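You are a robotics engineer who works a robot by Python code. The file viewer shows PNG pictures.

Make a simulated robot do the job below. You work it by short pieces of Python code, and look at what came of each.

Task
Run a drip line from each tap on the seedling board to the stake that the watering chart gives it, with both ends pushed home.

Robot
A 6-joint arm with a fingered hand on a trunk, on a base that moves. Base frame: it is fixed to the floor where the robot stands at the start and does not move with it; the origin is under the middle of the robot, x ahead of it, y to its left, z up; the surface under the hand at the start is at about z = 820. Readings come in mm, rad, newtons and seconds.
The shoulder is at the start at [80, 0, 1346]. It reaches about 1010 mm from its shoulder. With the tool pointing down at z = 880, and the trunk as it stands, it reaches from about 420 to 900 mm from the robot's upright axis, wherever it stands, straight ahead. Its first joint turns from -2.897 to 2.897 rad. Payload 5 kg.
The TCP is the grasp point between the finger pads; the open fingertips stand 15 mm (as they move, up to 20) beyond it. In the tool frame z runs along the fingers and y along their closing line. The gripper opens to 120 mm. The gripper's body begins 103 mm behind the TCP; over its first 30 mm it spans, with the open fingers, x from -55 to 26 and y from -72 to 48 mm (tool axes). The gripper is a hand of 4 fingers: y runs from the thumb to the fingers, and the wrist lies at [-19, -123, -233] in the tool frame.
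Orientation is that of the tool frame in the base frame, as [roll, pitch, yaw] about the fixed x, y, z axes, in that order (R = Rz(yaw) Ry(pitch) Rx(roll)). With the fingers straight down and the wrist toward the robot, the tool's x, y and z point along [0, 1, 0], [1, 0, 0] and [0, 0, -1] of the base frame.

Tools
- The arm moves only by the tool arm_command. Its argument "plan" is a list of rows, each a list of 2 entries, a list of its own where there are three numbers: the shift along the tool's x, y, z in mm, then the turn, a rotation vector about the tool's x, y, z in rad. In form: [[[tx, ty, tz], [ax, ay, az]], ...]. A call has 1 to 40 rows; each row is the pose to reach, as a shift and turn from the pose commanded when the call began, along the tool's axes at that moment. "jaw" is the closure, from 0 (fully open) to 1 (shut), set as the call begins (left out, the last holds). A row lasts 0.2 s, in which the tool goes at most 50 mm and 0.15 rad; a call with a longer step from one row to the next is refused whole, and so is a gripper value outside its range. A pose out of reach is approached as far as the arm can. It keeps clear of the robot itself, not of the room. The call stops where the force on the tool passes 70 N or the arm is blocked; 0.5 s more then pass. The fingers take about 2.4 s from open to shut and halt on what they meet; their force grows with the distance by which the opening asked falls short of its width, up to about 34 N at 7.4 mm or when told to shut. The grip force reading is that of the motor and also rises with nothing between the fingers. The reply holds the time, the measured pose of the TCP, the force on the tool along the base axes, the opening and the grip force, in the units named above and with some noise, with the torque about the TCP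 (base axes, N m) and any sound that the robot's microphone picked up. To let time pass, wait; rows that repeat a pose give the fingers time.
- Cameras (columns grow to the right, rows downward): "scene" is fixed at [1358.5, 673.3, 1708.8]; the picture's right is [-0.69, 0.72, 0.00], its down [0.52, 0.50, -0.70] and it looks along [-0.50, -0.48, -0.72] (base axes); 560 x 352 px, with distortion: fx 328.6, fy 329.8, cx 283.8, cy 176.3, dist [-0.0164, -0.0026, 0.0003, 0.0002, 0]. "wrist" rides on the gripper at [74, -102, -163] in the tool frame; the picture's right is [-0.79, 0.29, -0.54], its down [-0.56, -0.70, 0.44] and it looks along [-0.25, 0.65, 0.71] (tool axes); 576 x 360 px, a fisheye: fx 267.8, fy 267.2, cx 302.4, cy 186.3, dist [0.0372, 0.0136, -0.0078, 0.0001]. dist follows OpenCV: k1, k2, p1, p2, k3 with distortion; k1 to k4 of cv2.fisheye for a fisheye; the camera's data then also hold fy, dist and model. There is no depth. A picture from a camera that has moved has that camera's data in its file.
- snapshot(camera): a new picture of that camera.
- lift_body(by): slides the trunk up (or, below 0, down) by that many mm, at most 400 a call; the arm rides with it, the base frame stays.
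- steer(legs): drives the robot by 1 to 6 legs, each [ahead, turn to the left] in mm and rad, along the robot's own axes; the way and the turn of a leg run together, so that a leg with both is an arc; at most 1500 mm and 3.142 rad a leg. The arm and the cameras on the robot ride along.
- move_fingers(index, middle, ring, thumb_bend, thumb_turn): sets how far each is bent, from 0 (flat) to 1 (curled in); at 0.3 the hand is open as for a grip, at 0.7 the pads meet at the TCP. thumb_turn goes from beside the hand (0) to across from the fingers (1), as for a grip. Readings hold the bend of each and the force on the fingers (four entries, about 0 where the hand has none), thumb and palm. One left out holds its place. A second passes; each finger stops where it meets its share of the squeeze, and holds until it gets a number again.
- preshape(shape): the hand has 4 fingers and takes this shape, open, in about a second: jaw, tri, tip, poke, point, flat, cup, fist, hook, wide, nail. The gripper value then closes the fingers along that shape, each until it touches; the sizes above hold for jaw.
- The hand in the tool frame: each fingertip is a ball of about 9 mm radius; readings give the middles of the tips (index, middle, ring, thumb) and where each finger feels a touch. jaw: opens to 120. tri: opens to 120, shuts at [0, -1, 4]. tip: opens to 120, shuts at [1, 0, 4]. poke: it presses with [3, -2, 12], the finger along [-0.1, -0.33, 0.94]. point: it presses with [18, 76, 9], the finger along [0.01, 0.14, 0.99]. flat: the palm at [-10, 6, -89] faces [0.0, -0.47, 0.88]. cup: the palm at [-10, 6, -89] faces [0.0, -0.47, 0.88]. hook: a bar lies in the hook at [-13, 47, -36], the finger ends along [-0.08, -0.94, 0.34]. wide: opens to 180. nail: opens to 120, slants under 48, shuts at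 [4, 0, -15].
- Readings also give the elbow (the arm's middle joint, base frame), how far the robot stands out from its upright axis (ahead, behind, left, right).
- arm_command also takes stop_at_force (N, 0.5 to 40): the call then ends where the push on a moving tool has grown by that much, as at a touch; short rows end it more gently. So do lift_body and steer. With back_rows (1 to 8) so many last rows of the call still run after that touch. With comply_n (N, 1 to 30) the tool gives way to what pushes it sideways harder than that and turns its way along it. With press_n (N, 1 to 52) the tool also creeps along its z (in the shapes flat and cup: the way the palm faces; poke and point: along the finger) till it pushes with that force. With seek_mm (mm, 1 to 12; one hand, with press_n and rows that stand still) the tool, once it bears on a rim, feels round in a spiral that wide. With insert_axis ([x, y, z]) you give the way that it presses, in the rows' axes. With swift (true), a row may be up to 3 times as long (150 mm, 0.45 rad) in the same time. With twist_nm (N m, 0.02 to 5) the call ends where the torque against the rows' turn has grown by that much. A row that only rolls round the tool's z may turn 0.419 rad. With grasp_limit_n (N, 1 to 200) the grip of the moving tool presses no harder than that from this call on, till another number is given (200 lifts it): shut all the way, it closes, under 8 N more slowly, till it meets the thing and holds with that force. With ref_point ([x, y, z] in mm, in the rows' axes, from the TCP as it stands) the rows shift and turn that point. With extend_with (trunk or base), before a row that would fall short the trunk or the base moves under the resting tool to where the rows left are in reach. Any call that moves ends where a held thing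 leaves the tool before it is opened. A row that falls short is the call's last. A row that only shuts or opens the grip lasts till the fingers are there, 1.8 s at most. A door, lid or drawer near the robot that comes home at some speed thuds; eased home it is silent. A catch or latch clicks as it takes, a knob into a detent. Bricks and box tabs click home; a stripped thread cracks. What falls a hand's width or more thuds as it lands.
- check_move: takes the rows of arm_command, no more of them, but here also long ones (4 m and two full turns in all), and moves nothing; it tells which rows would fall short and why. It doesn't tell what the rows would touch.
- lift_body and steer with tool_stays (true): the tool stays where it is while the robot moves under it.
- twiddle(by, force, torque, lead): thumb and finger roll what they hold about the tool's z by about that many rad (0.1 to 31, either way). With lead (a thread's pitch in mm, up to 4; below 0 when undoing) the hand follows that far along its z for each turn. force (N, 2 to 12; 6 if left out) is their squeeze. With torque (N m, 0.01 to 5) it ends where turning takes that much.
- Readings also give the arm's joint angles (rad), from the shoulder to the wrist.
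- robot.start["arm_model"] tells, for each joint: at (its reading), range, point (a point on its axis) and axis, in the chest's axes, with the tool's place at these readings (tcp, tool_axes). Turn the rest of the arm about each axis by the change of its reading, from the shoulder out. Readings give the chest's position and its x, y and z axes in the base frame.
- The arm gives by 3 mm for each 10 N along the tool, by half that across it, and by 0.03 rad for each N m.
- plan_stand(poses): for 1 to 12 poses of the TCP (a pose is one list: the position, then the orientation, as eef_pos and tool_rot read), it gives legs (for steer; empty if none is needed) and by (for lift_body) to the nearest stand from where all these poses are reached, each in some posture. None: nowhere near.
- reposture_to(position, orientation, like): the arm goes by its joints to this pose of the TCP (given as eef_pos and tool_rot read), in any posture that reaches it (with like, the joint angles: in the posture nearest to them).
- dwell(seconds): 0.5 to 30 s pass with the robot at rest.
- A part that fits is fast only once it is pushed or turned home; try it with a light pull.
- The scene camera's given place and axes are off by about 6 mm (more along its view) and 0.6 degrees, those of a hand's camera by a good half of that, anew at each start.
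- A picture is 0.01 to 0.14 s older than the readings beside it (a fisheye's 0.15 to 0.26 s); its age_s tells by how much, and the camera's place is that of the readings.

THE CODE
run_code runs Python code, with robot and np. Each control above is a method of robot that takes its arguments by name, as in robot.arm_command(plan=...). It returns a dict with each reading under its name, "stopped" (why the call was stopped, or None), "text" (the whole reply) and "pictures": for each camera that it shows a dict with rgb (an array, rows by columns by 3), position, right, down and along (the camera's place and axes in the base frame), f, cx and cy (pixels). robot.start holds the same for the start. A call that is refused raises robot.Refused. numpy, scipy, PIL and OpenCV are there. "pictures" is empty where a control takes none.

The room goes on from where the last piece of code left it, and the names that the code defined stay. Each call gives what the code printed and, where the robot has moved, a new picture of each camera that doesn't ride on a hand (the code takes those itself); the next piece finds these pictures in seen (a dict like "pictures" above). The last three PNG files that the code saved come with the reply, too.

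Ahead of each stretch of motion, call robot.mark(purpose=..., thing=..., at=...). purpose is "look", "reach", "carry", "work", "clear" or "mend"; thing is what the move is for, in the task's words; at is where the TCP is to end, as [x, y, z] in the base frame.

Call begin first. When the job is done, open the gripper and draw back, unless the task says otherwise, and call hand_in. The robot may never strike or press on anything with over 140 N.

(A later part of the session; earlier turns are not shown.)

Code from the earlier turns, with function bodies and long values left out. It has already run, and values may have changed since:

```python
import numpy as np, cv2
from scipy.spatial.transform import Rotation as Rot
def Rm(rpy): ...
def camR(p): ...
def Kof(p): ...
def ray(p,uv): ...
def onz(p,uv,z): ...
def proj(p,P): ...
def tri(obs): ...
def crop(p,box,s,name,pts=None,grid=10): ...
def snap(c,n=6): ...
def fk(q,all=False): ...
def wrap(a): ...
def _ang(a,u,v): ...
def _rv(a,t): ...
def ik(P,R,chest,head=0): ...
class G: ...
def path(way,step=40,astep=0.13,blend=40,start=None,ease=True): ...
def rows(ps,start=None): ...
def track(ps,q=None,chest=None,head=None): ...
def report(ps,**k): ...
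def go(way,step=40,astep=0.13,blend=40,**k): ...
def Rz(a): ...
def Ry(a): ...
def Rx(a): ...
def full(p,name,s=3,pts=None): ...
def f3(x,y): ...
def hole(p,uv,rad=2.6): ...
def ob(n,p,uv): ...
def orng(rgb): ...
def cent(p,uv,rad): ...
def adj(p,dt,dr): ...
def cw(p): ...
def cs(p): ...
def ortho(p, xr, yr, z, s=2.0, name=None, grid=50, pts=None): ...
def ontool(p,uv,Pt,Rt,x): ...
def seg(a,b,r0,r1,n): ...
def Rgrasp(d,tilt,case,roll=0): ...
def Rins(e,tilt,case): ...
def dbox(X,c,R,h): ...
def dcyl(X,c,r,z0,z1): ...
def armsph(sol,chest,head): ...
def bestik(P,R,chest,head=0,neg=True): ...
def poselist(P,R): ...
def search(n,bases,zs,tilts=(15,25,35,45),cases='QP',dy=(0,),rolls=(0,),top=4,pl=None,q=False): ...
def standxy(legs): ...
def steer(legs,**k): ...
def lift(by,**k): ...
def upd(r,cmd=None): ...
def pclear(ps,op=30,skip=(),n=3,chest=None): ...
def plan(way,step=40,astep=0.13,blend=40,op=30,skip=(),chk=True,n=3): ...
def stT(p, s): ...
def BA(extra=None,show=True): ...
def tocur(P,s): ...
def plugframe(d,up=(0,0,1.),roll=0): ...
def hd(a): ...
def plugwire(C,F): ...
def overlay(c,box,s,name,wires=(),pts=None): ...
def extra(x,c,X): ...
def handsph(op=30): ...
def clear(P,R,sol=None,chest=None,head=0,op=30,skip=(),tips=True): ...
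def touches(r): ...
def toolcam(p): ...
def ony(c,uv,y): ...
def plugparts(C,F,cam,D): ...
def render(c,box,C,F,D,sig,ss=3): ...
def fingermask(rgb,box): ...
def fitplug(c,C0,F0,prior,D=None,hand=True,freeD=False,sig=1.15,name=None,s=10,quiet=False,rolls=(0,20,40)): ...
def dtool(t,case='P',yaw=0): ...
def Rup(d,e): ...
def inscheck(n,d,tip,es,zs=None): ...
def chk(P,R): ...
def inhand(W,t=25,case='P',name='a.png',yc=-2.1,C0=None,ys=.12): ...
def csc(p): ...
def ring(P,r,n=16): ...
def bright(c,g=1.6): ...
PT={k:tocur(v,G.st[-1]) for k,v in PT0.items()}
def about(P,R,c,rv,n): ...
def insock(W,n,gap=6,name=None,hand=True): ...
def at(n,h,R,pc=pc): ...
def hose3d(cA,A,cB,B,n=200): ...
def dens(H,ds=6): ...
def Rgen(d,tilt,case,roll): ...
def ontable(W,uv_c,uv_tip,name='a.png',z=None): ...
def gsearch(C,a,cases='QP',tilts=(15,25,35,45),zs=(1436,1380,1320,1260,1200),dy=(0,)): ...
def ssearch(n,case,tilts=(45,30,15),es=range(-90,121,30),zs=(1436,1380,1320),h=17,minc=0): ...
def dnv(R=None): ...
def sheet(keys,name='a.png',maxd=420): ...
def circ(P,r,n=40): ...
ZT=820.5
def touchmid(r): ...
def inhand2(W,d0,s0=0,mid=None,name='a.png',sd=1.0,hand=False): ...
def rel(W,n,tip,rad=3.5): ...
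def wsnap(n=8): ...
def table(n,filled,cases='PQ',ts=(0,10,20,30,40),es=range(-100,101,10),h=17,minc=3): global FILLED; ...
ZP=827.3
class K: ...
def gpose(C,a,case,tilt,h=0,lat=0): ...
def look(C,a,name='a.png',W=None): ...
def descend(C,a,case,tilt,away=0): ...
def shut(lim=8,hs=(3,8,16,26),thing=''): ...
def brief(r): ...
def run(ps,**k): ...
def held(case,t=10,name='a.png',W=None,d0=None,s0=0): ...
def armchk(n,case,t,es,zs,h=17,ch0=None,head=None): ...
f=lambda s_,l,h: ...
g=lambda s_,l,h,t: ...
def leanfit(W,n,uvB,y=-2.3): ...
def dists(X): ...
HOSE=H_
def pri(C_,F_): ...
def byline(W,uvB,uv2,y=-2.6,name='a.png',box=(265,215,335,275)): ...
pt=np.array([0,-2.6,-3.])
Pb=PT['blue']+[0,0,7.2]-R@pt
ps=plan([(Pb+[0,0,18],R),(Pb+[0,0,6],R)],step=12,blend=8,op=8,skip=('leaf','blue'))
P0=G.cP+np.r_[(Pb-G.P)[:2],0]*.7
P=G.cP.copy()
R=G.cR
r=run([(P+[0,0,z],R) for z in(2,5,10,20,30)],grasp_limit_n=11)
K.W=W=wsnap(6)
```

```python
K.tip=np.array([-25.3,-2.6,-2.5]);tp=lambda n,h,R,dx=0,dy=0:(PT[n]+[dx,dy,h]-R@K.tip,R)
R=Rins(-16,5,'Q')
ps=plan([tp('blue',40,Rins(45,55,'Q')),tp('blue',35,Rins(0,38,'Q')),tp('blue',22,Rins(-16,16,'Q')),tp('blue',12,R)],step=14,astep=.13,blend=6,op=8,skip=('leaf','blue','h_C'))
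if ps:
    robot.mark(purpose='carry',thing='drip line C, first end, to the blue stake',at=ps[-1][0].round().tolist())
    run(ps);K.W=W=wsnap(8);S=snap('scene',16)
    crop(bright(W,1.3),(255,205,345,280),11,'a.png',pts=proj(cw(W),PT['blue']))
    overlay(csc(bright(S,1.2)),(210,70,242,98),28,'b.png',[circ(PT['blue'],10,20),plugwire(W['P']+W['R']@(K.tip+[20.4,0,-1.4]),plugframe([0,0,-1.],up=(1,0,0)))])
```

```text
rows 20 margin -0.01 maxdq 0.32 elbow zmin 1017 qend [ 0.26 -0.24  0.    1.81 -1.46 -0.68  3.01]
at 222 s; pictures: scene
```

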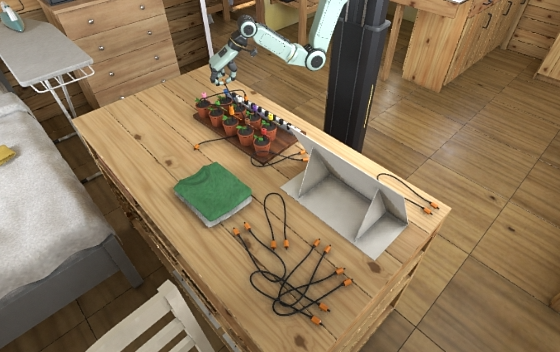

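```python
def marg(P,R,z,ch0=None,head=None):
    s=bestik(P,R,np.r_[G.chest[:2] if ch0 is None else ch0,z],G.head if head is None else head)
    return -9 if s is None else round(float(min(s[1],s[0][3]-.2)),2)
zs=(1425,1380,1340,1300,1260);print(zs)
for nm,(P,R) in {'ins-16':tp('blue',-3,Rins(-16,5,'Q')),'ins-5':tp('blue',-3,Rins(-5,5,'Q')),'pushQ-16':at('blue',27,Rins(-16,60,'Q')),'pushQ10':at('blue',27,Rins(10,60,'Q')),'pushQ-16/50':at('blue',27,Rins(-16,50,'Q')),
   'pickP25':gpose([860,-290],-25,'P',25),'pickP15':gpose([860,-290],-25,'P',15),'pickQ25':gpose([860,-290],-25,'Q',25),'t8P30/15':at('t8',17,Rins(30,15,'P')),'t8P20/15':at('t8',17,Rins(20,15,'P')),'t8push30':at('t8',27,Rins(30,60,'P')),'t8push0':at('t8',27,Rins(0,60,'P')),'t8push-40':at('t8',27,Rins(-40,60,'P'))}.items():
    print(nm,[marg(P,R,z) for z in zs])
print(onz(csc(S),(196.5,146.5),ZP),onz(csc(S),(194,149),ZP))
```

```text
(1425, 1380, 1340, 1300, 1260)
ins-16 [-0.07, 0.13, 0.31, 0.44, 0.34]
ins-5 [-0.04, 0.35, 0.51, 0.41, 0.31]
pushQ-16 [0.44, 0.33, 0.23, 0.14, 0.05]
pushQ10 [0.45, 0.36, 0.3, 0.24, 0.17]
pushQ-16/50 [0.52, 0.43, 0.35, 0.29, 0.22]
pickP25 [-9, -9, 0.28, 0.46, 0.37]
pickP15 [-9, -9, -9, 0.09, 0.34]
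pickQ25 [0.16, 0.52, 0.68, 0.72, 0.63]
t8P30/15 [-0.15, -0.19, -0.22, -0.23, -0.24]
t8P20/15 [-0.1, -0.07, -0.09, -0.1, -0.11]
t8push30 [-0.26, -0.35, -0.41, -0.47, -0.51]
t8push0 [0.0, -0.08, -0.14, -0.2, -0.25]
t8push-40 [0.45, 0.35, 0.26, 0.17, 0.08]
[ 850.12 -309.25  827.3 ] [ 866.73 -303.84  827.3 ]
at 222 s; pictures: none, as the robot has not moved
```

```python
robot.mark(purpose='carry',thing='drip line C, first end, to the blue stake',at=tp('blue',12,R)[0].round().tolist())
lift(-85,tool_stays=True)
R=Rins(-16,5,'Q')
ps=plan([tp('blue',40,Rins(45,55,'Q')),tp('blue',35,Rins(0,38,'Q')),tp('blue',22,Rins(-16,16,'Q')),tp('blue',12,R)],step=14,astep=.13,blend=6,op=8,skip=('leaf','blue','h_C'))
if ps:
    run(ps);K.W=W=wsnap(8);S=snap('scene',16)
    crop(bright(W,1.3),(255,205,345,280),11,'a.png',pts=proj(cw(W),PT['blue']))
    overlay(csc(bright(S,1.2)),(210,70,242,98),28,'b.png',[circ(PT['blue'],10,20),plugwire(W['P']+W['R']@(K.tip+[20.4,0,-1.4]),plugframe([0,0,-1.],up=(1,0,0)))])
```

```text
t 223.8 P [596.8, -410.9, 972.8] F [0.5, 0.0, -2.0] w 5.1 ff 9.5 9.7 ['touch: [[0.0, 4.2, -6.9], -, -, [-0.8, -10.2, -6.1]]'] 
[56.4, -163.4, 1340.9]
rows 20 margin 0.20 maxdq 0.26 elbow zmin 932 qend [ 0.26 -0.24  0.    2.06 -1.18 -0.75  2.64]
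  clear [(22.9, 'h_D', 'hand', 19), (41.3, 't7', 'hand', 19), (42.4, 'labels', 'hand', 19)]
t 228.4 P [598.6, -412.9, 979.9] F [-0.9, 0.4, 0.6] w 5.0 ff 9.4 10.0 ['touch: [[-0.3, 4.2, -7.2], -, -, [-0.5, -10.6, -6.7]]']
at 228 s; pictures: scene, a.png, b.png
```

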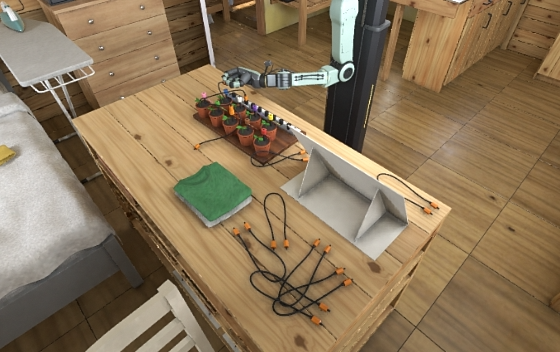

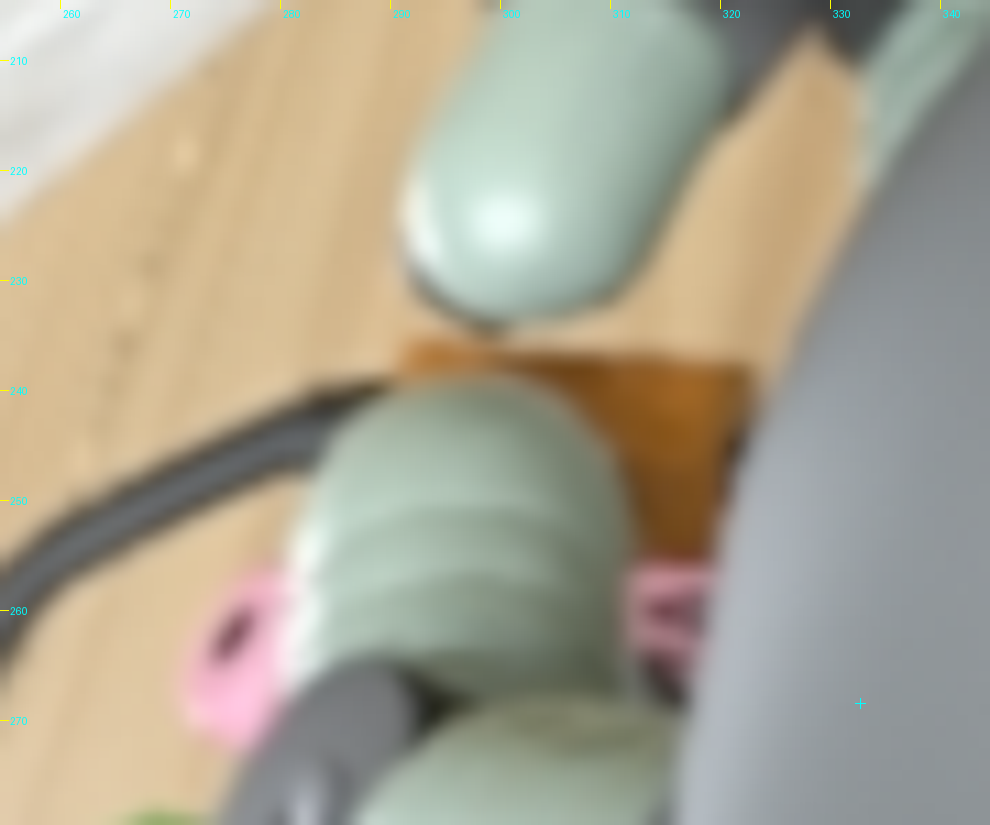

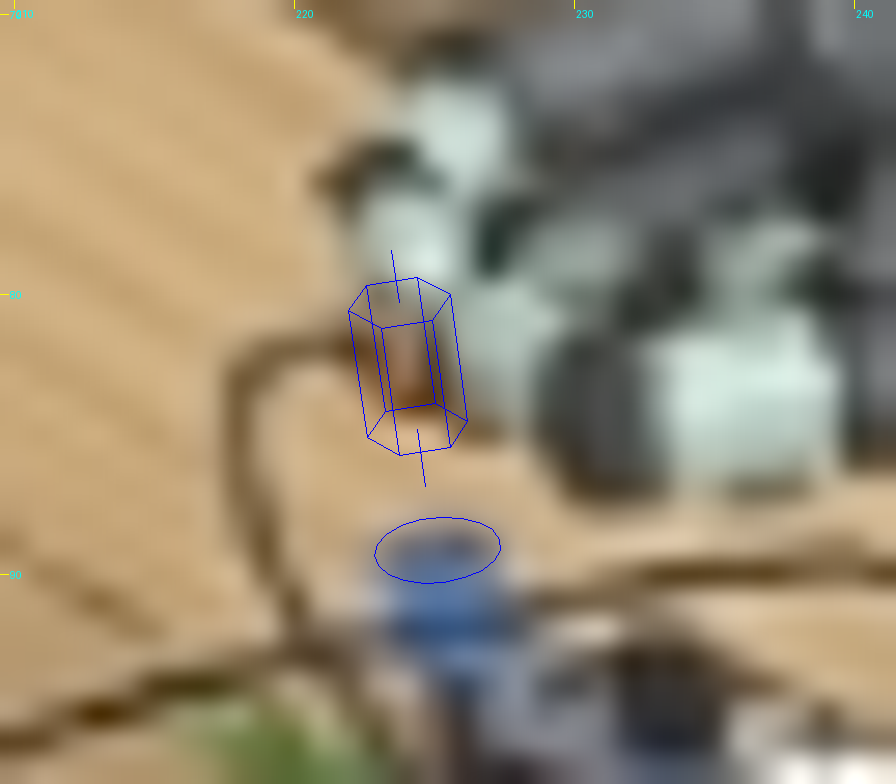

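```python
HOSE.pop('C',None)
Pl,Rl=gpose([812,-195],-15,'Q',3)
way=[((602,-410,1020),Rins(15,35,'Q')),((660,-360,1085),Rgrasp(240,-20,'Q')),((750,-270,1060),Rgrasp(305,-5,'Q')),(Pl+[0,0,110],Rl),(Pl+[0,0,22],Rl)]
ps=plan(way,step=30,astep=.14,blend=30,op=8,skip=('leaf',))
print(marg(*gpose([812,-195],-15,'P',25),1340),marg(*gpose([812,-195],10,'P',25),1340))
if ps:
    robot.mark(purpose='mend',thing='drip line C: lay the plug down to grip it anew',at=Pl.round().tolist())
    r=run(ps)
    if not r['stopped']:
        off=np.r_[(G.cP-G.P)[:2],0]*0
        r=run([(Pl+[0,0,z],Rl) for z in(17,12,8,5,2,0,-2)],stop_at_force=3)
    W=wsnap(5);S=snap('scene',8);crop(bright(W,1.3),(230,180,360,290),7,'a.png');crop(S,(170,70,310,200),8,'b.png')
```

```text
rows 31 margin 0.04 maxdq 0.39 elbow zmin 932 qend [ 0.25  0.86  0.    0.74  0.64 -1.53 -1.56]
  clear [(20.0, 'orange', 'cam', 30), (20.4, 'h_D', 'cam', 30), (26.4, 'shirt', 'hand', 30)]
would fall short: row 28, 29, 30, 31 (row 28: joint 4 at its end (1 is at the shoulder); short by 6.0 mm and 1.292 rad; another posture of the arm reaches the last pose; with extend_with the robot looks for a place from which the rows are in reach)
0.41 0.65
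at 228 s; pictures: scene
```

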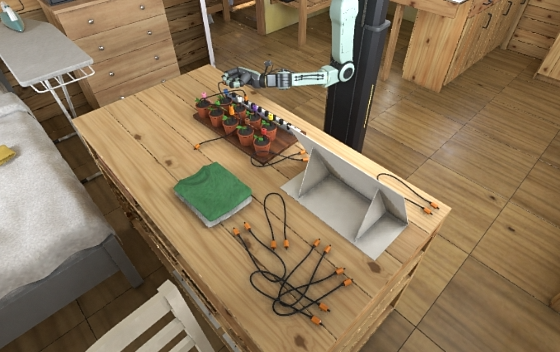

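```python
way=[((598,-412,995),Rins(-16,30,'Q')),((610,-405,1025),Rins(5,52,'Q')),((665,-360,1065),Rgrasp(245,-22,'Q')),((750,-270,1040),Rgrasp(305,-3,'Q')),(Pl+[0,0,100],Rl),(Pl+[0,0,22],Rl)]
ps=plan(way,step=30,astep=.14,blend=25,op=8,skip=('leaf',))
if ps:
    robot.mark(purpose='mend',thing='drip line C: lay the plug down to grip it anew',at=Pl.round().tolist())
    r=run(ps)
    if not r['stopped']:
        r=run([(Pl+[0,0,z],Rl) for z in(17,12,8,5,2,0,-2)],stop_at_force=3)
    W=wsnap(5);S=snap('scene',8);crop(bright(W,1.3),(230,180,360,290),7,'a.png');crop(S,(170,70,310,200),8,'b.png')
```

```text
rows 32 margin 0.10 maxdq 0.27 elbow zmin 932 qend [ 0.25  0.86  0.    0.74  0.64 -1.53 -1.56]
  clear [(20.0, 'orange', 'cam', 31), (20.4, 'h_D', 'cam', 31), (26.4, 'shirt', 'hand', 31)]
would fall short: row 30 (row 30: joint 4 at its end (1 is at the shoulder); short by 21.0 mm and 4.206 rad; another posture of the arm reaches the last pose; with extend_with the robot looks for a place from which the rows are in reach)
at 228 s; pictures: scene
```

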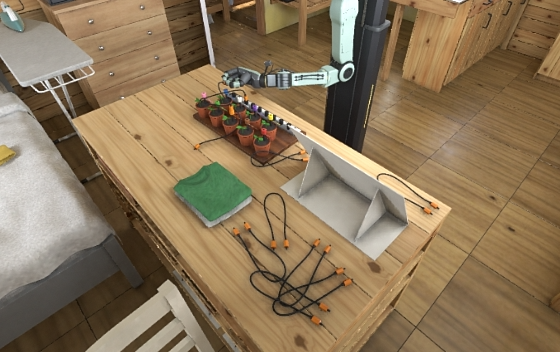

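```python
def rows(ps,start=None):
    P0,R0=start or (G.cP,G.cR);o=[];pv=np.zeros(3)
    for P,R in ps:
        v=Rot.from_matrix(R0.T@R).as_rotvec();n=np.linalg.norm(v)
        if n>1e-6:
            w=v*(1-2*np.pi/n)
            if np.linalg.norm(w-pv)<np.linalg.norm(v-pv): v=w
        pv=v;o.append([(R0.T@(P-P0)).round(3).tolist(),v.round(5).tolist()])
    return o
ps=plan(way,step=30,astep=.13,blend=25,op=8,skip=('leaf',))
if ps:
    print(max(np.linalg.norm(np.diff([r_[1] for r_ in rows(ps)],axis=0),axis=1)))
    robot.mark(purpose='mend',thing='drip line C: lay the plug down to grip it anew',at=Pl.round().tolist())
    r=run(ps)
    if not r['stopped']:
        r=run([(Pl+[0,0,z],Rl) for z in(17,12,8,5,2,0,-2)],stop_at_force=3)
    W=wsnap(5);S=snap('scene',8);crop(bright(W,1.3),(230,180,360,290),7,'a.png');crop(S,(170,70,310,200),8,'b.png')
```

```text
rows 34 margin 0.10 maxdq 0.25 elbow zmin 932 qend [ 0.25  0.86  0.    0.74  0.64 -1.53 -1.56]
  clear [(20.0, 'orange', 'cam', 33), (20.4, 'h_D', 'cam', 33), (26.4, 'shirt', 'hand', 33)]
0.1588696528604505
t 235.7 P [818.9, -195.1, 835.9] F [1.0, 0.4, 0.4] w 5.0 ff 9.3 9.0 ['touch: [[-0.4, 3.5, -6.9], -, -, [-1.3, -9.3, -6.9]]'] 
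t 237.1 P [818.3, -193.8, 823.8] F [-0.4, 0.3, 0.5] w 5.0 ff 9.5 9.5 ['touch: [[-0.1, 4.1, -7.5], -, -, [0.4, -10.4, -6.8]]'] stopped in row 5: the force on the tool changed by as much as was aske
at 237 s; pictures: scene, a.png, b.png
```

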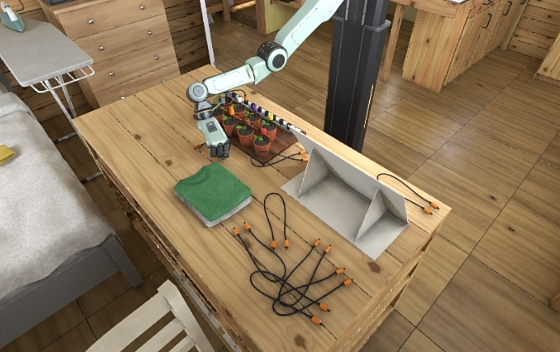

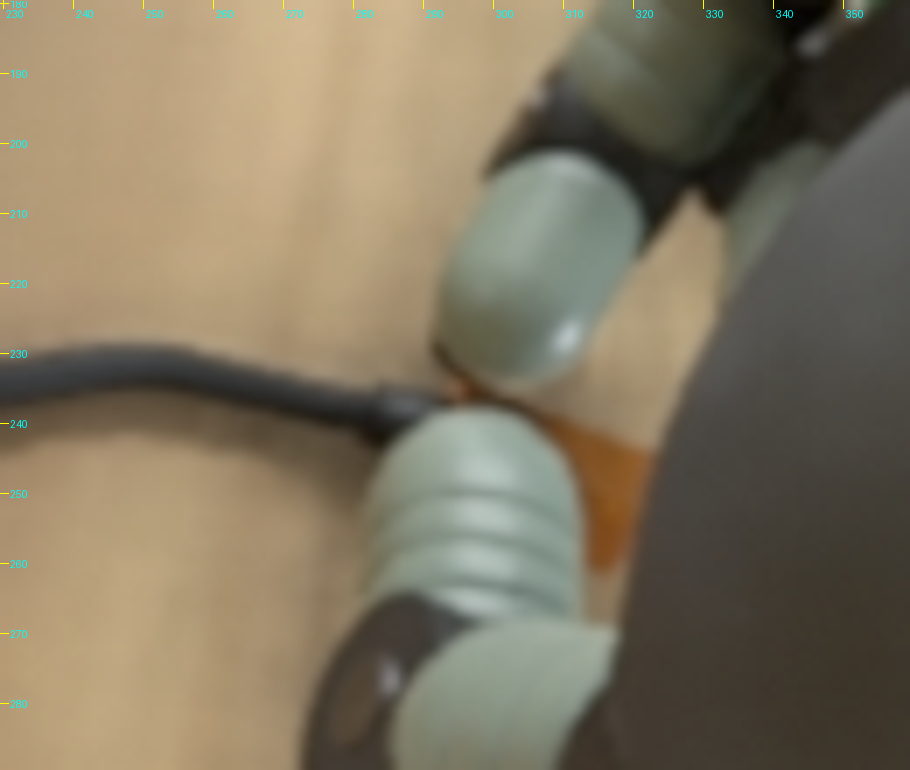

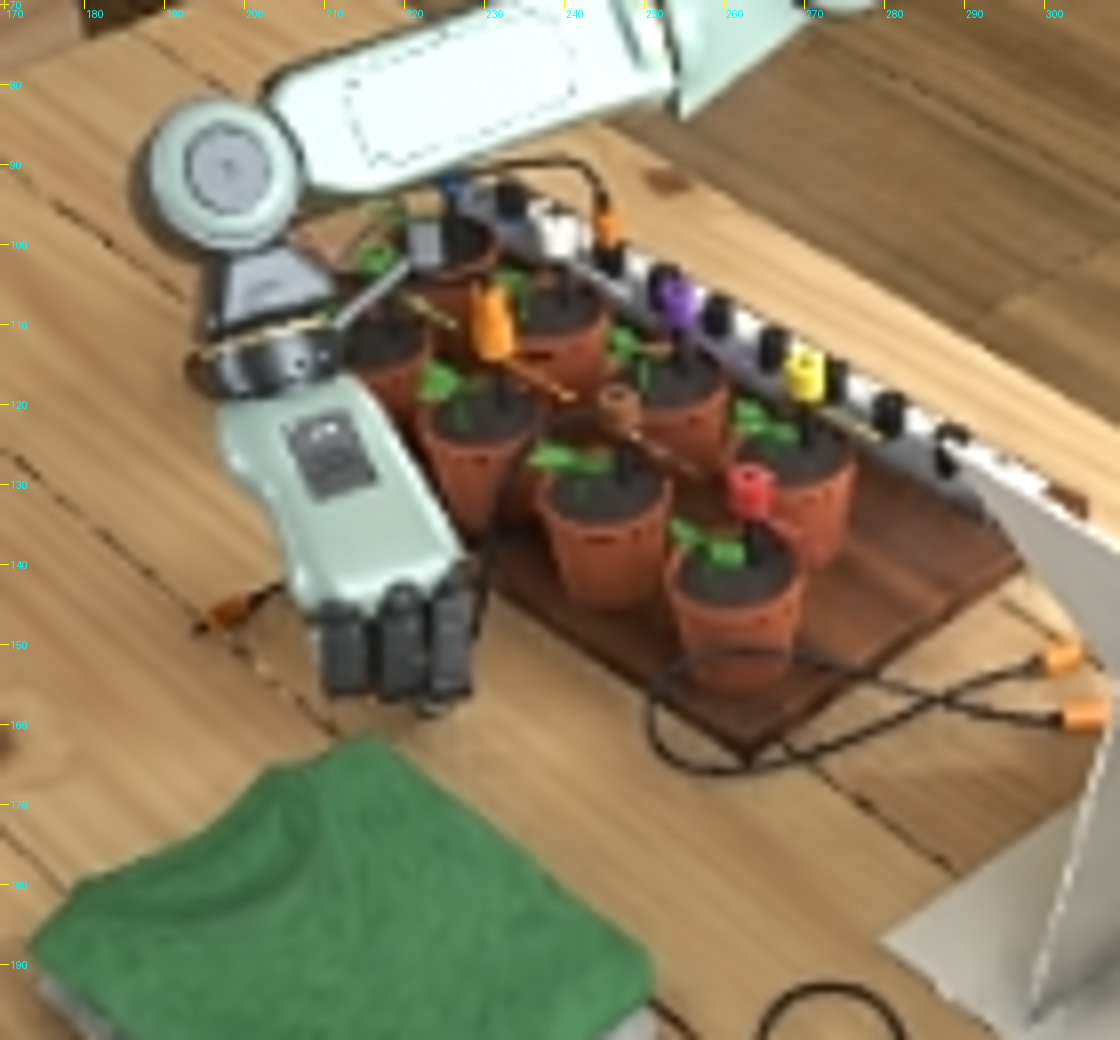

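```python
P=G.cP.copy();R=G.cR
r=run([(P,R)]+[(P+[0,0,z],R) for z in(0.5,3,10,22,36)],jaw=1-27/120)
W=wsnap(8);S=snap('scene',8);full(W,'b.png',2)
crop(bright(W,1.2),(220,190,340,290),7,'a.png')
```

```text
t 239.8 P [816.7, -194.8, 859.8] F [-0.2, -0.9, -0.2] w 26.3 ff 0.0 0.1 []
at 240 s; pictures: scene, b.png, a.png
```

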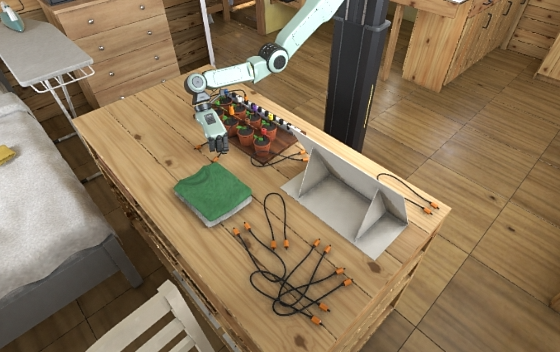

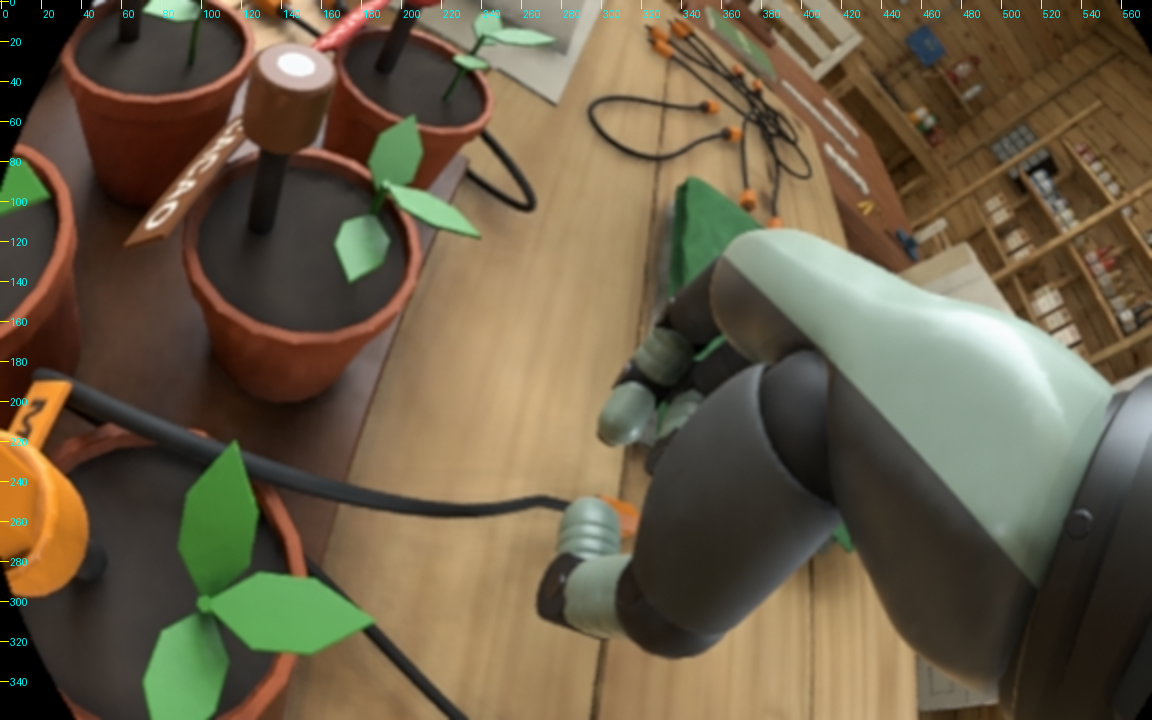

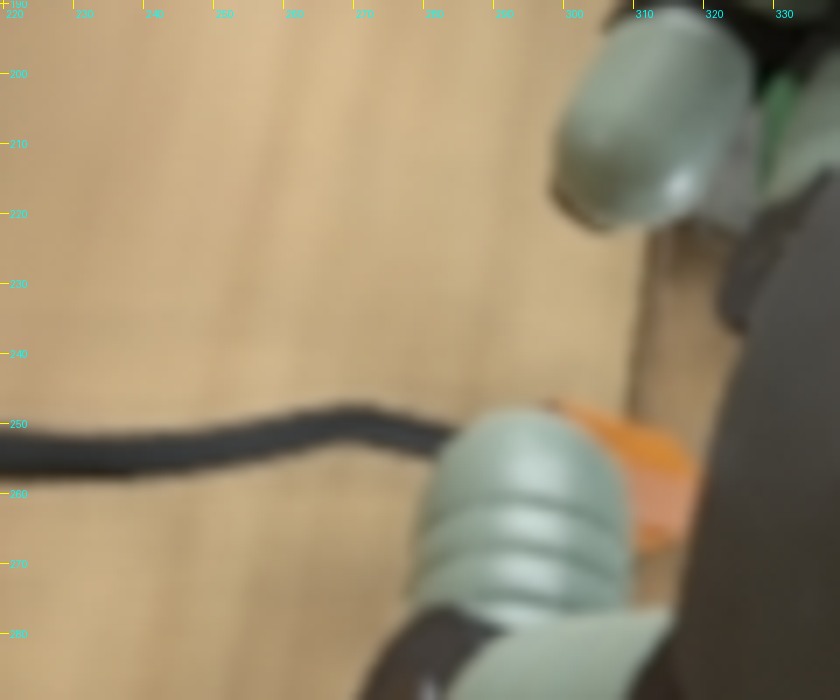

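```python
c=cw(W);s=csc(S)
print(onz(c,(307.5,258.5),ZP),onz(c,(283,253),ZP),onz(c,(270,249.5),824))
crop(bright(S,1.2),(185,130,245,180),18,'a.png',pts=proj(s,onz(c,(307.5,258.5),ZP)))
for uv in [(339,90),(336,140),(326,225)]: print(uv,onz(c,uv,ZT).round())
ortho(s,(720,960),(-400,60),823,3,'b.png',50)
```

```text
[ 851.4  -189.99  827.3 ] [ 825.35 -191.73  827.3 ] [ 814.17 -190.92  824.  ]
(339, 90) [897. 108. 820.]
(336, 140) [889. -14. 820.]
(326, 225) [ 877. -145.  820.]
at 240 s; pictures: a.png, b.png
```

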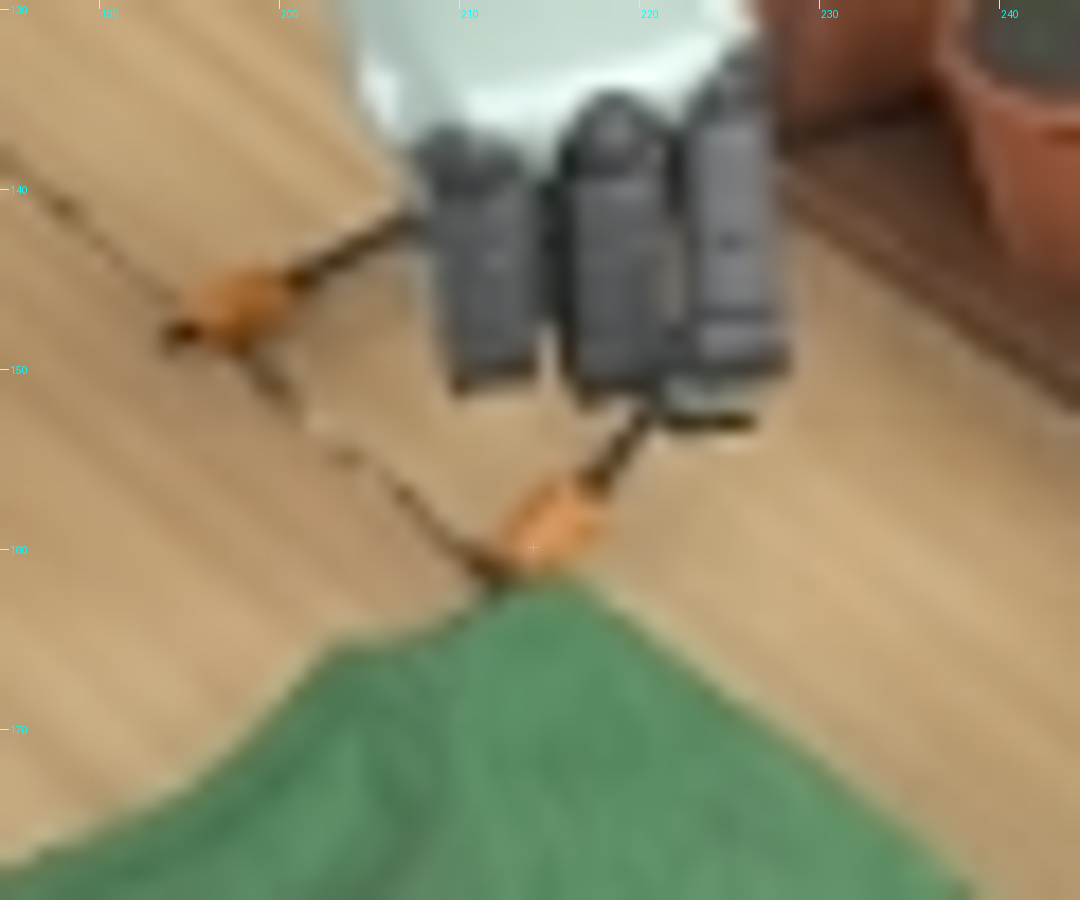

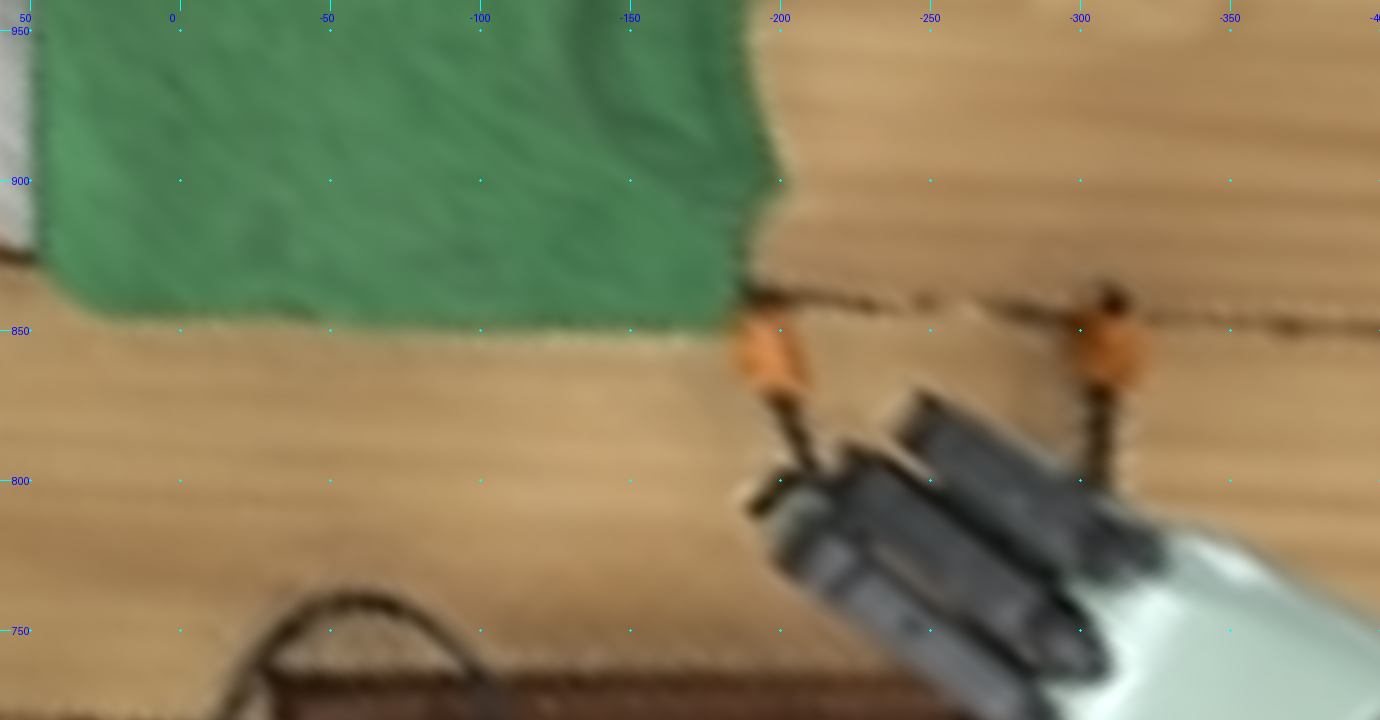

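```python
_d3=dists
def dists(X):
    D=_d3(X);D['shirt']=dbox(X,np.array([973,-40,835.]),np.eye(3),np.array([101,125,15.]));return D
K.C,K.a=np.array([847,-192,ZP]),15
P,R=gpose(K.C,K.a,'P',25,25)
ps=plan([((825,-195,905),Rgrasp(-50,0,'Q')),((835,-195,900),Rgrasp(70,8,'P')),(P+[0,0,25],Rgrasp(25,22,'P')),(P,R)],step=20,astep=.145,blend=15,op=27,skip=('leaf',))
if ps:
    robot.mark(purpose='reach',thing='drip line C, first end',at=gpose(K.C,K.a,'P',25)[0].round().tolist())
    run(ps); K.C,K.a=look(K.C,K.a)
```

```text
rows 20 margin 0.43 maxdq 0.19 elbow zmin 1002 qend [-0.08  0.5   0.    1.3  -0.59 -1.32  1.56]
  clear [(25.6, 'shirt', 'hand', 19), (33.9, 'brown', 'hand', 19), (35.0, 'table', 'hand', 19)]
t 244.2 P [846.7, -194.5, 843.0] F [0.2, 0.4, -0.4] w 26.3 ff 0.0 0.0 [] 
cost 0.127 [ 847.95 -192.86  827.31] heading 7.8 slope -0.11
at 244 s; pictures: scene, a.png
```

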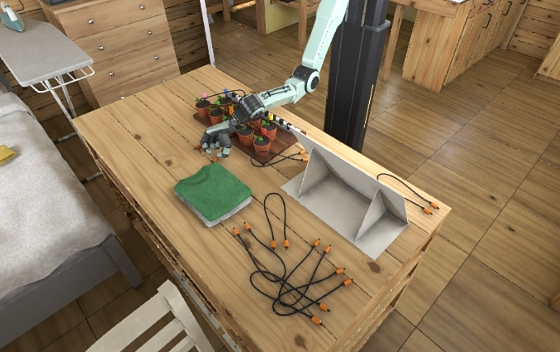

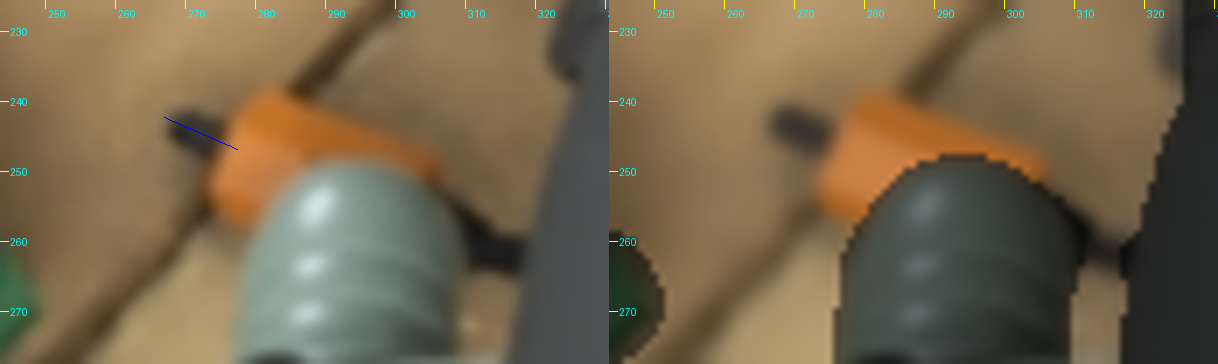

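```python
PCV=np.array([4.,-1.8,-11.5]);K.a=10
descend(K.C,K.a,'P',25)
W=wsnap(4);C,a=look(K.C,K.a,None,W);print('in tool',(W['R'].T@(C-W['P'])).round(1))
r=shut(10,thing='drip line C, first end, to the blue stake');print(r['fingertips'])
held('P',20)
```

```text
t 245.7 P [847.1, -194.8, 824.9] F [0.3, 1.0, 0.8] w 26.3 ff 0.0 0.1 [] stopped in row 5: the force on the tool changed by as much as was aske
touch [] dz 9.7
cost 0.156 [ 846.83 -192.95  827.33] heading 8.0 slope -0.02
in tool [-1.2 -1.  -1.6]
t 246.5 P [847.6, -192.8, 821.6] F [1.0, 1.0, 0.3] w 26.3 ff 0.1 0.0 ['mean force: [0.28, -0.01, -0.19]'] 
t 248.9 P [849.3, -194.3, 825.3] F [-0.4, -0.6, 2.3] w 6.0 ff 4.5 4.1 ['mean force: [-0.19, -0.28, 3.93]', 'touch: [[0.3, 3.6, -7.1], -, -, [-0.6, -8.6, -6.2]]'] 
t 250.0 P [848.6, -194.6, 830.6] F [0.0, -0.4, 0.2] w 0.0 ff 0.0 0.0 [] stopped in row 4: the held thing left the tool; the commanded pose is 
[[6.0, 6.4, -14.3], [-11.4, -4.1, -55.8], [-32.5, -7.8, -66.0], [2.8, -9.8, -16.7]]
Traceback (most recent call last):
  File "code164", line 5, in <module>
    held('P',20)
    ~~~~^^^^^^^^
  File "code129", line 4, in held
    W=W or wsnap(8);K.W=W;T=G.r['touch'];F=np.array(G.r['fingertips'])
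                            ~~~^^^^^^^^^
KeyError: 'touch'
at 250 s; pictures: scene
```

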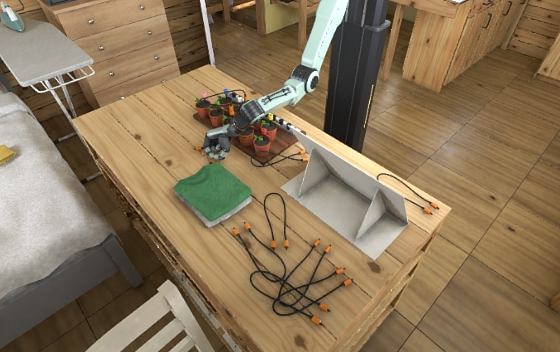

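```python
robot.mark(purpose='mend',thing='drip line C, first end: grip again',at=gpose(K.C,K.a,'P',25)[0].round().tolist())
r=run([(G.cP+[0,0,3],G.cR),(G.cP+[0,0,5],G.cR),(G.cP+[0,0,5],G.cR)],jaw=1-27/120)
K.C,K.a=look(K.C,K.a); full(K.W,'b.png',2)
```

```text
t 251.2 P [849.8, -194.8, 835.8] F [-0.6, 0.1, 0.6] w 26.9 ff 0.0 0.0 [] 
cost 0.096 [ 847.89 -187.88  827.31] heading -9.8 slope 0.01
at 251 s; pictures: scene, a.png, b.png
```

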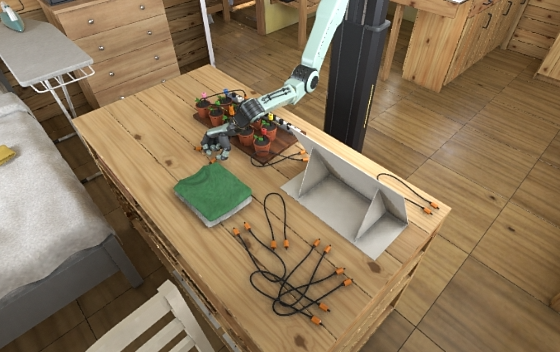

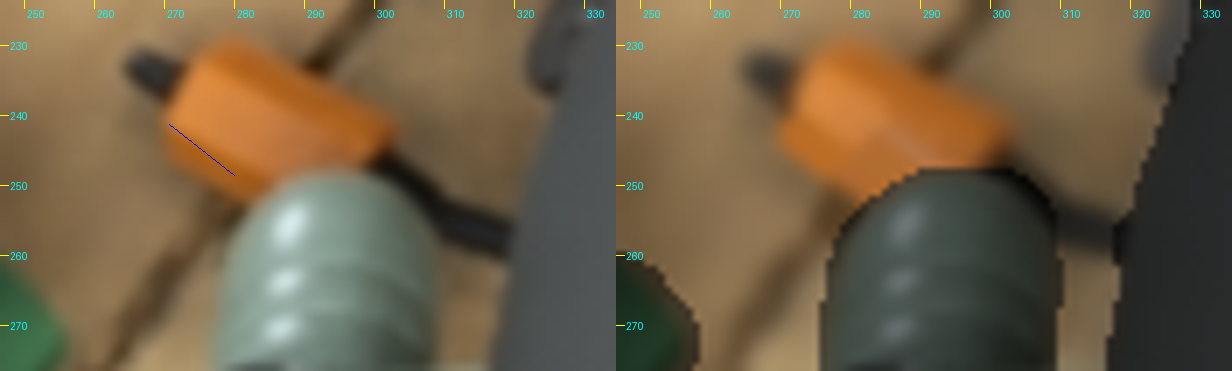

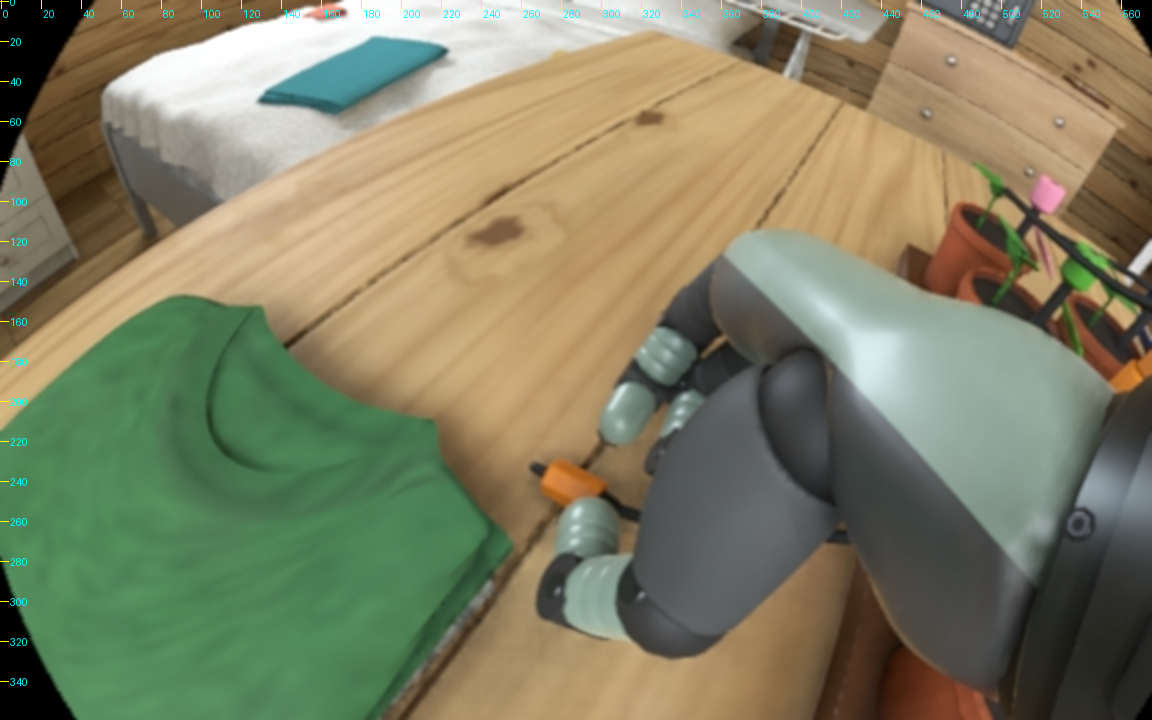

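```python
def coarse(W,C,a,rng=14,ar=40):
    c=cw(W);rgb=W['rgb'];sat=(rgb[...,0]-rgb[...,2])/(rgb[...,0]+1);sc=np.clip((sat-.58)/.08,-1,1)*(rgb[...,0]>60)
    fing=(rgb[...,1]>rgb[...,0]-3);sc=np.where(fing,0,sc).astype(np.float32);dark=((rgb.max(2)<70)&~fing).astype(np.float32)
    a6=np.radians(np.arange(6)*60);best=(-1e9,)
    for da in range(-ar,ar+1,8):
        F=plugframe(hd(a+da));V=np.array([[x,7.3*np.cos(t),7.3*np.sin(t)] for x in(-11,11) for t in a6])@F.T
        for dx in range(-rng,rng+1,2):
            for dy in range(-rng,rng+1,2):
                Q=np.r_[C[0]+dx,C[1]+dy,ZP];u=proj(c,np.r_[V+Q,[Q+F[:,0]*18]]);x0,y0=np.floor(u[:12].min(0)).astype(int);x1,y1=np.ceil(u[:12].max(0)).astype(int)+1
                if x0<0 or y0<0 or x1>576 or y1>360: continue
                m=np.zeros((y1-y0,x1-x0),np.uint8);cv2.fillConvexPoly(m,cv2.convexHull(np.round((u[:12]-[x0,y0])*8).astype(np.int32)),1,shift=3)
                t=np.clip(u[12].round().astype(int),0,[575,359]);v=(sc[y0:y1,x0:x1]*m).sum()+15*dark[t[1],t[0]]
                if v>best[0]: best=(v,Q,a+da)
    return best[1],best[2]
def look(C,a,name='a.png',W=None,rng=12):
    W=W or wsnap(8);K.W=W;c=cw(W);C,a=coarse(W,C,a,rng)
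    return ontable(W,proj(c,C),proj(c,C+20*hd(a)),name)
def descend(C,a,case,tilt,away=0):
    R=Rgrasp(a,tilt,case);off=np.r_[(G.cP-G.P)[:2],0]*0.5
    f=lambda h,l:(gpose(C,a,case,tilt,h,l*away)[0]+off,R);h0=(G.P-f(0,0)[0])[2]
    if away: seq=[(20,7),(14,7),(9,7),(9,13),(9,19),(5,19),(2,19),(-1,19),(-4,19),(-7,19)]
    else: seq=[(h,0) for h in(20,15,10,6,3,0,-3,-6)]
    seq=[x for x in seq if x[0]<h0-2 or x[1]>7]
    r=run([f(*x) for x in seq],stop_at_force=3.5);dz=(G.P-f(0,0)[0])[2]
    print('touch',[None if t is None else t.round(1) for t in touches(r)],'dz %.1f'%dz);return dz
K.C,K.a=look(K.C,10,W=K.W)
```

```text
cost 0.112 [ 856.89 -196.47  827.32] heading -2.2 slope -0.10
at 251 s; pictures: a.png
```

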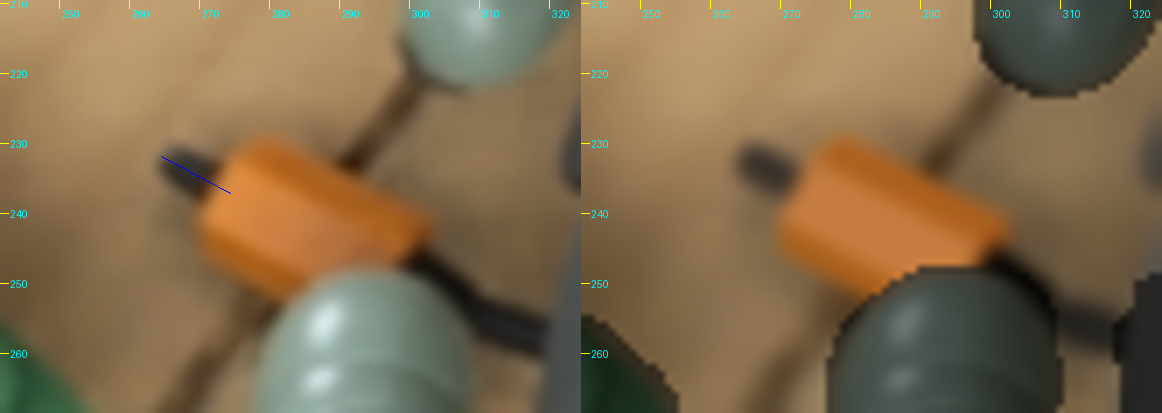

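```python
K.a=5
P,R=gpose(K.C,K.a,'P',24,17);run([(P,R)]*2)
dz=descend(K.C,K.a,'P',24)
W=wsnap(4);C,a=look(K.C,K.a,'b.png',W,6);print('in tool',(W['R'].T@(C-W['P'])).round(1))
if dz<3.5:
    r=shut(10,thing='drip line C, first end, to the blue stake');print(r['fingertips'])
    held('P',20)
```

```text
t 251.9 P [858.3, -197.7, 832.1] F [0.0, -0.2, -0.3] w 26.9 ff 0.1 0.0 [] 
t 253.8 P [857.9, -198.4, 814.3] F [-0.1, -0.5, 1.7] w 27.4 ff 0.0 1.0 ['touch: [-, -, -, [-3.3, -26.1, -7.0]]'] stopped in row 6: the force on the tool changed by as much as was aske
touch [None, None, None, array([ 849.8, -172.9,  819.3])] dz -0.9
cost 0.107 [ 858.18 -196.33  827.33] heading -4.4 slope -0.02
in tool [  3.1  -3.  -11.3]
t 254.6 P [858.1, -198.0, 814.6] F [1.0, -0.1, 2.7] w 27.4 ff 0.1 2.5 ['mean force: [0.18, -0.06, 2.42]', 'touch: [-, -, -, [-3.3, -23.0, -6.6]]'] 
t 256.4 P [857.8, -198.4, 814.2] F [0.2, -0.7, 2.4] w 9.4 ff 5.0 5.1 ['mean force: [0.12, -0.02, 2.92]', 'touch: [[4.3, 5.4, -11.2], -, -, [0.3, -11.5, -13.6]]'] 
t 257.6 P [859.3, -199.2, 840.2] F [0.5, 0.5, -0.2] w 6.4 ff 3.8 3.7 ['touch: [[2.8, 3.7, -8.9], -, -, [1.7, -10.0, -10.9]]'] 
[[5.1, 9.9, -13.7], [-10.7, -3.0, -66.2], [-33.8, -5.8, -74.5], [3.0, -17.0, -16.8]]
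cost 0.224 C [ 2.23 -3.28 -8.14] d [0.91 0.03 0.42] tilt 25.1 yaw 1.9 tip [20.79 -2.59  0.53] pinch along 1.3 off [ 1.14 -0.31 -2.41]
at 258 s; pictures: scene, b.png, a.png
```

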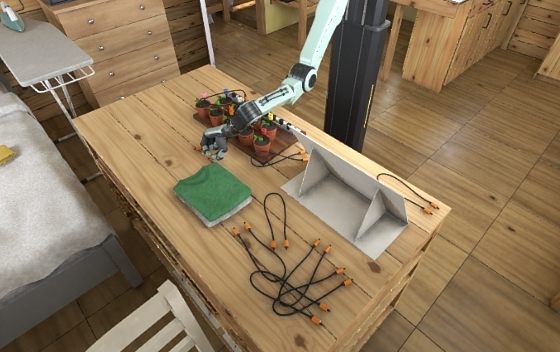

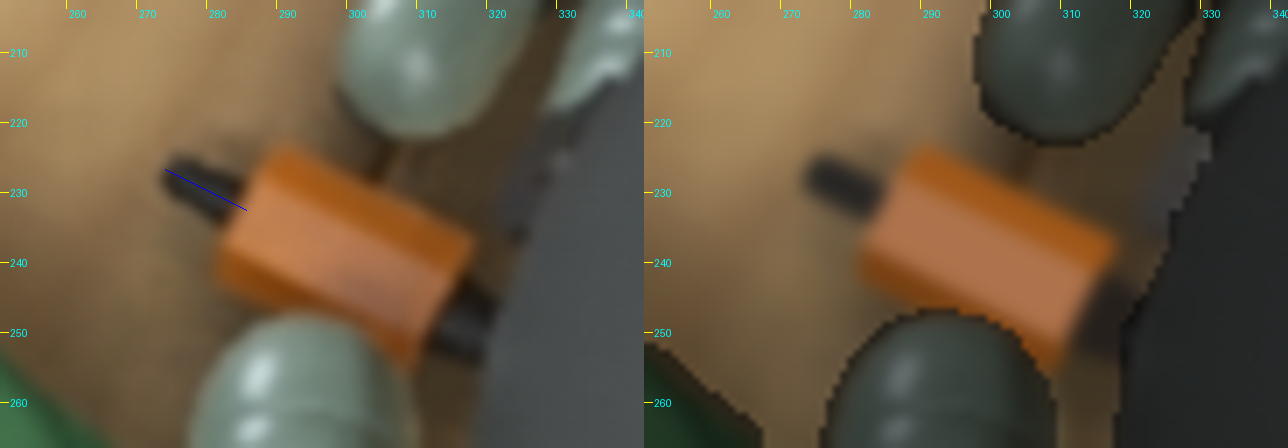

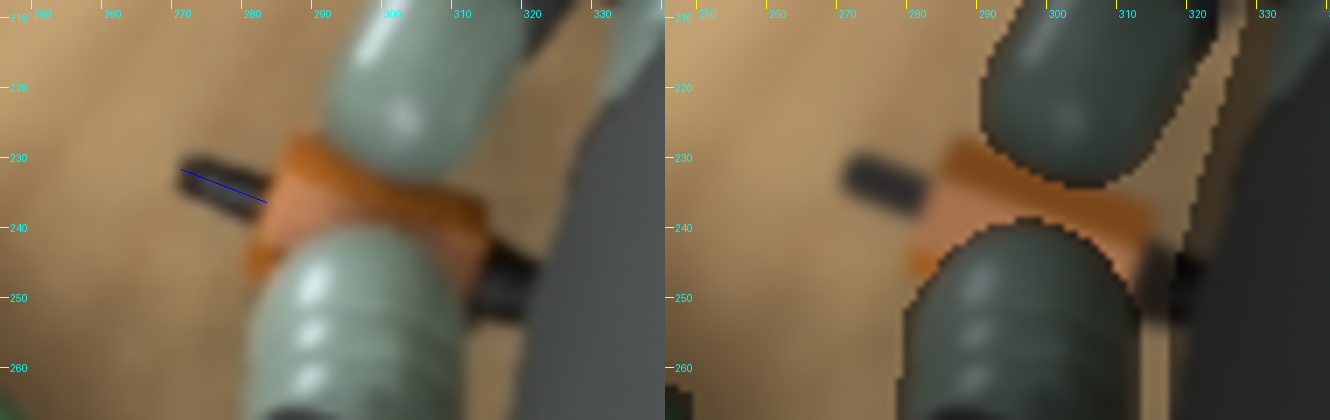

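```python
R=Rins(-35,16,'P');P=PT['blue']+[0,0,16]-R@K.tip
way=[((835,-200,930),Rgrasp(25,15,'P')),((740,-225,1035),Rgrasp(85,0,'P')),((650,-310,1050),Rgrasp(135,-30,'P')),(P+[5,15,35],Rins(-35,30,'P')),(P,R)]
ps=plan(way,step=28,astep=.13,blend=25,op=8,skip=('leaf','blue'))
if ps:
    robot.mark(purpose='carry',thing='drip line C, first end, to the blue stake',at=P.round().tolist())
    r=run(ps,grasp_limit_n=14);held('P',15);S=snap('scene',8)
    crop(K.W,(220,190,345,280),8,'b.png',pts=proj(cw(K.W),PT['blue']));crop(S,(170,60,290,170),7,'c.png')
```

```text
rows 27 margin 0.12 maxdq 0.22 elbow zmin 933 qend [ 0.82 -0.11  0.    2.19  0.98 -1.1  -2.24]
  clear [(24.5, 'shirt', 'hand', 0), (29.9, 'h_D', 'hand', 26), (36.8, 'white', 'hand', 26)]
t 263.4 P [600.9, -411.9, 979.2] F [0.0, -0.2, 0.0] w 4.9 ff 7.4 7.0 ['touch: [[1.6, 3.8, -9.3], -, -, [1.6, -9.0, -10.3]]'] 
cost 0.092 C [ 3.1  -3.2  -7.98] d [ 0.99 -0.17 -0.02] tilt -1.1 yaw -9.7 tip [23.31 -6.66 -8.35] pinch along 1.2 off [-0.02  0.11 -2.  ]
at 263 s; pictures: scene, a.png, b.png, c.png
```

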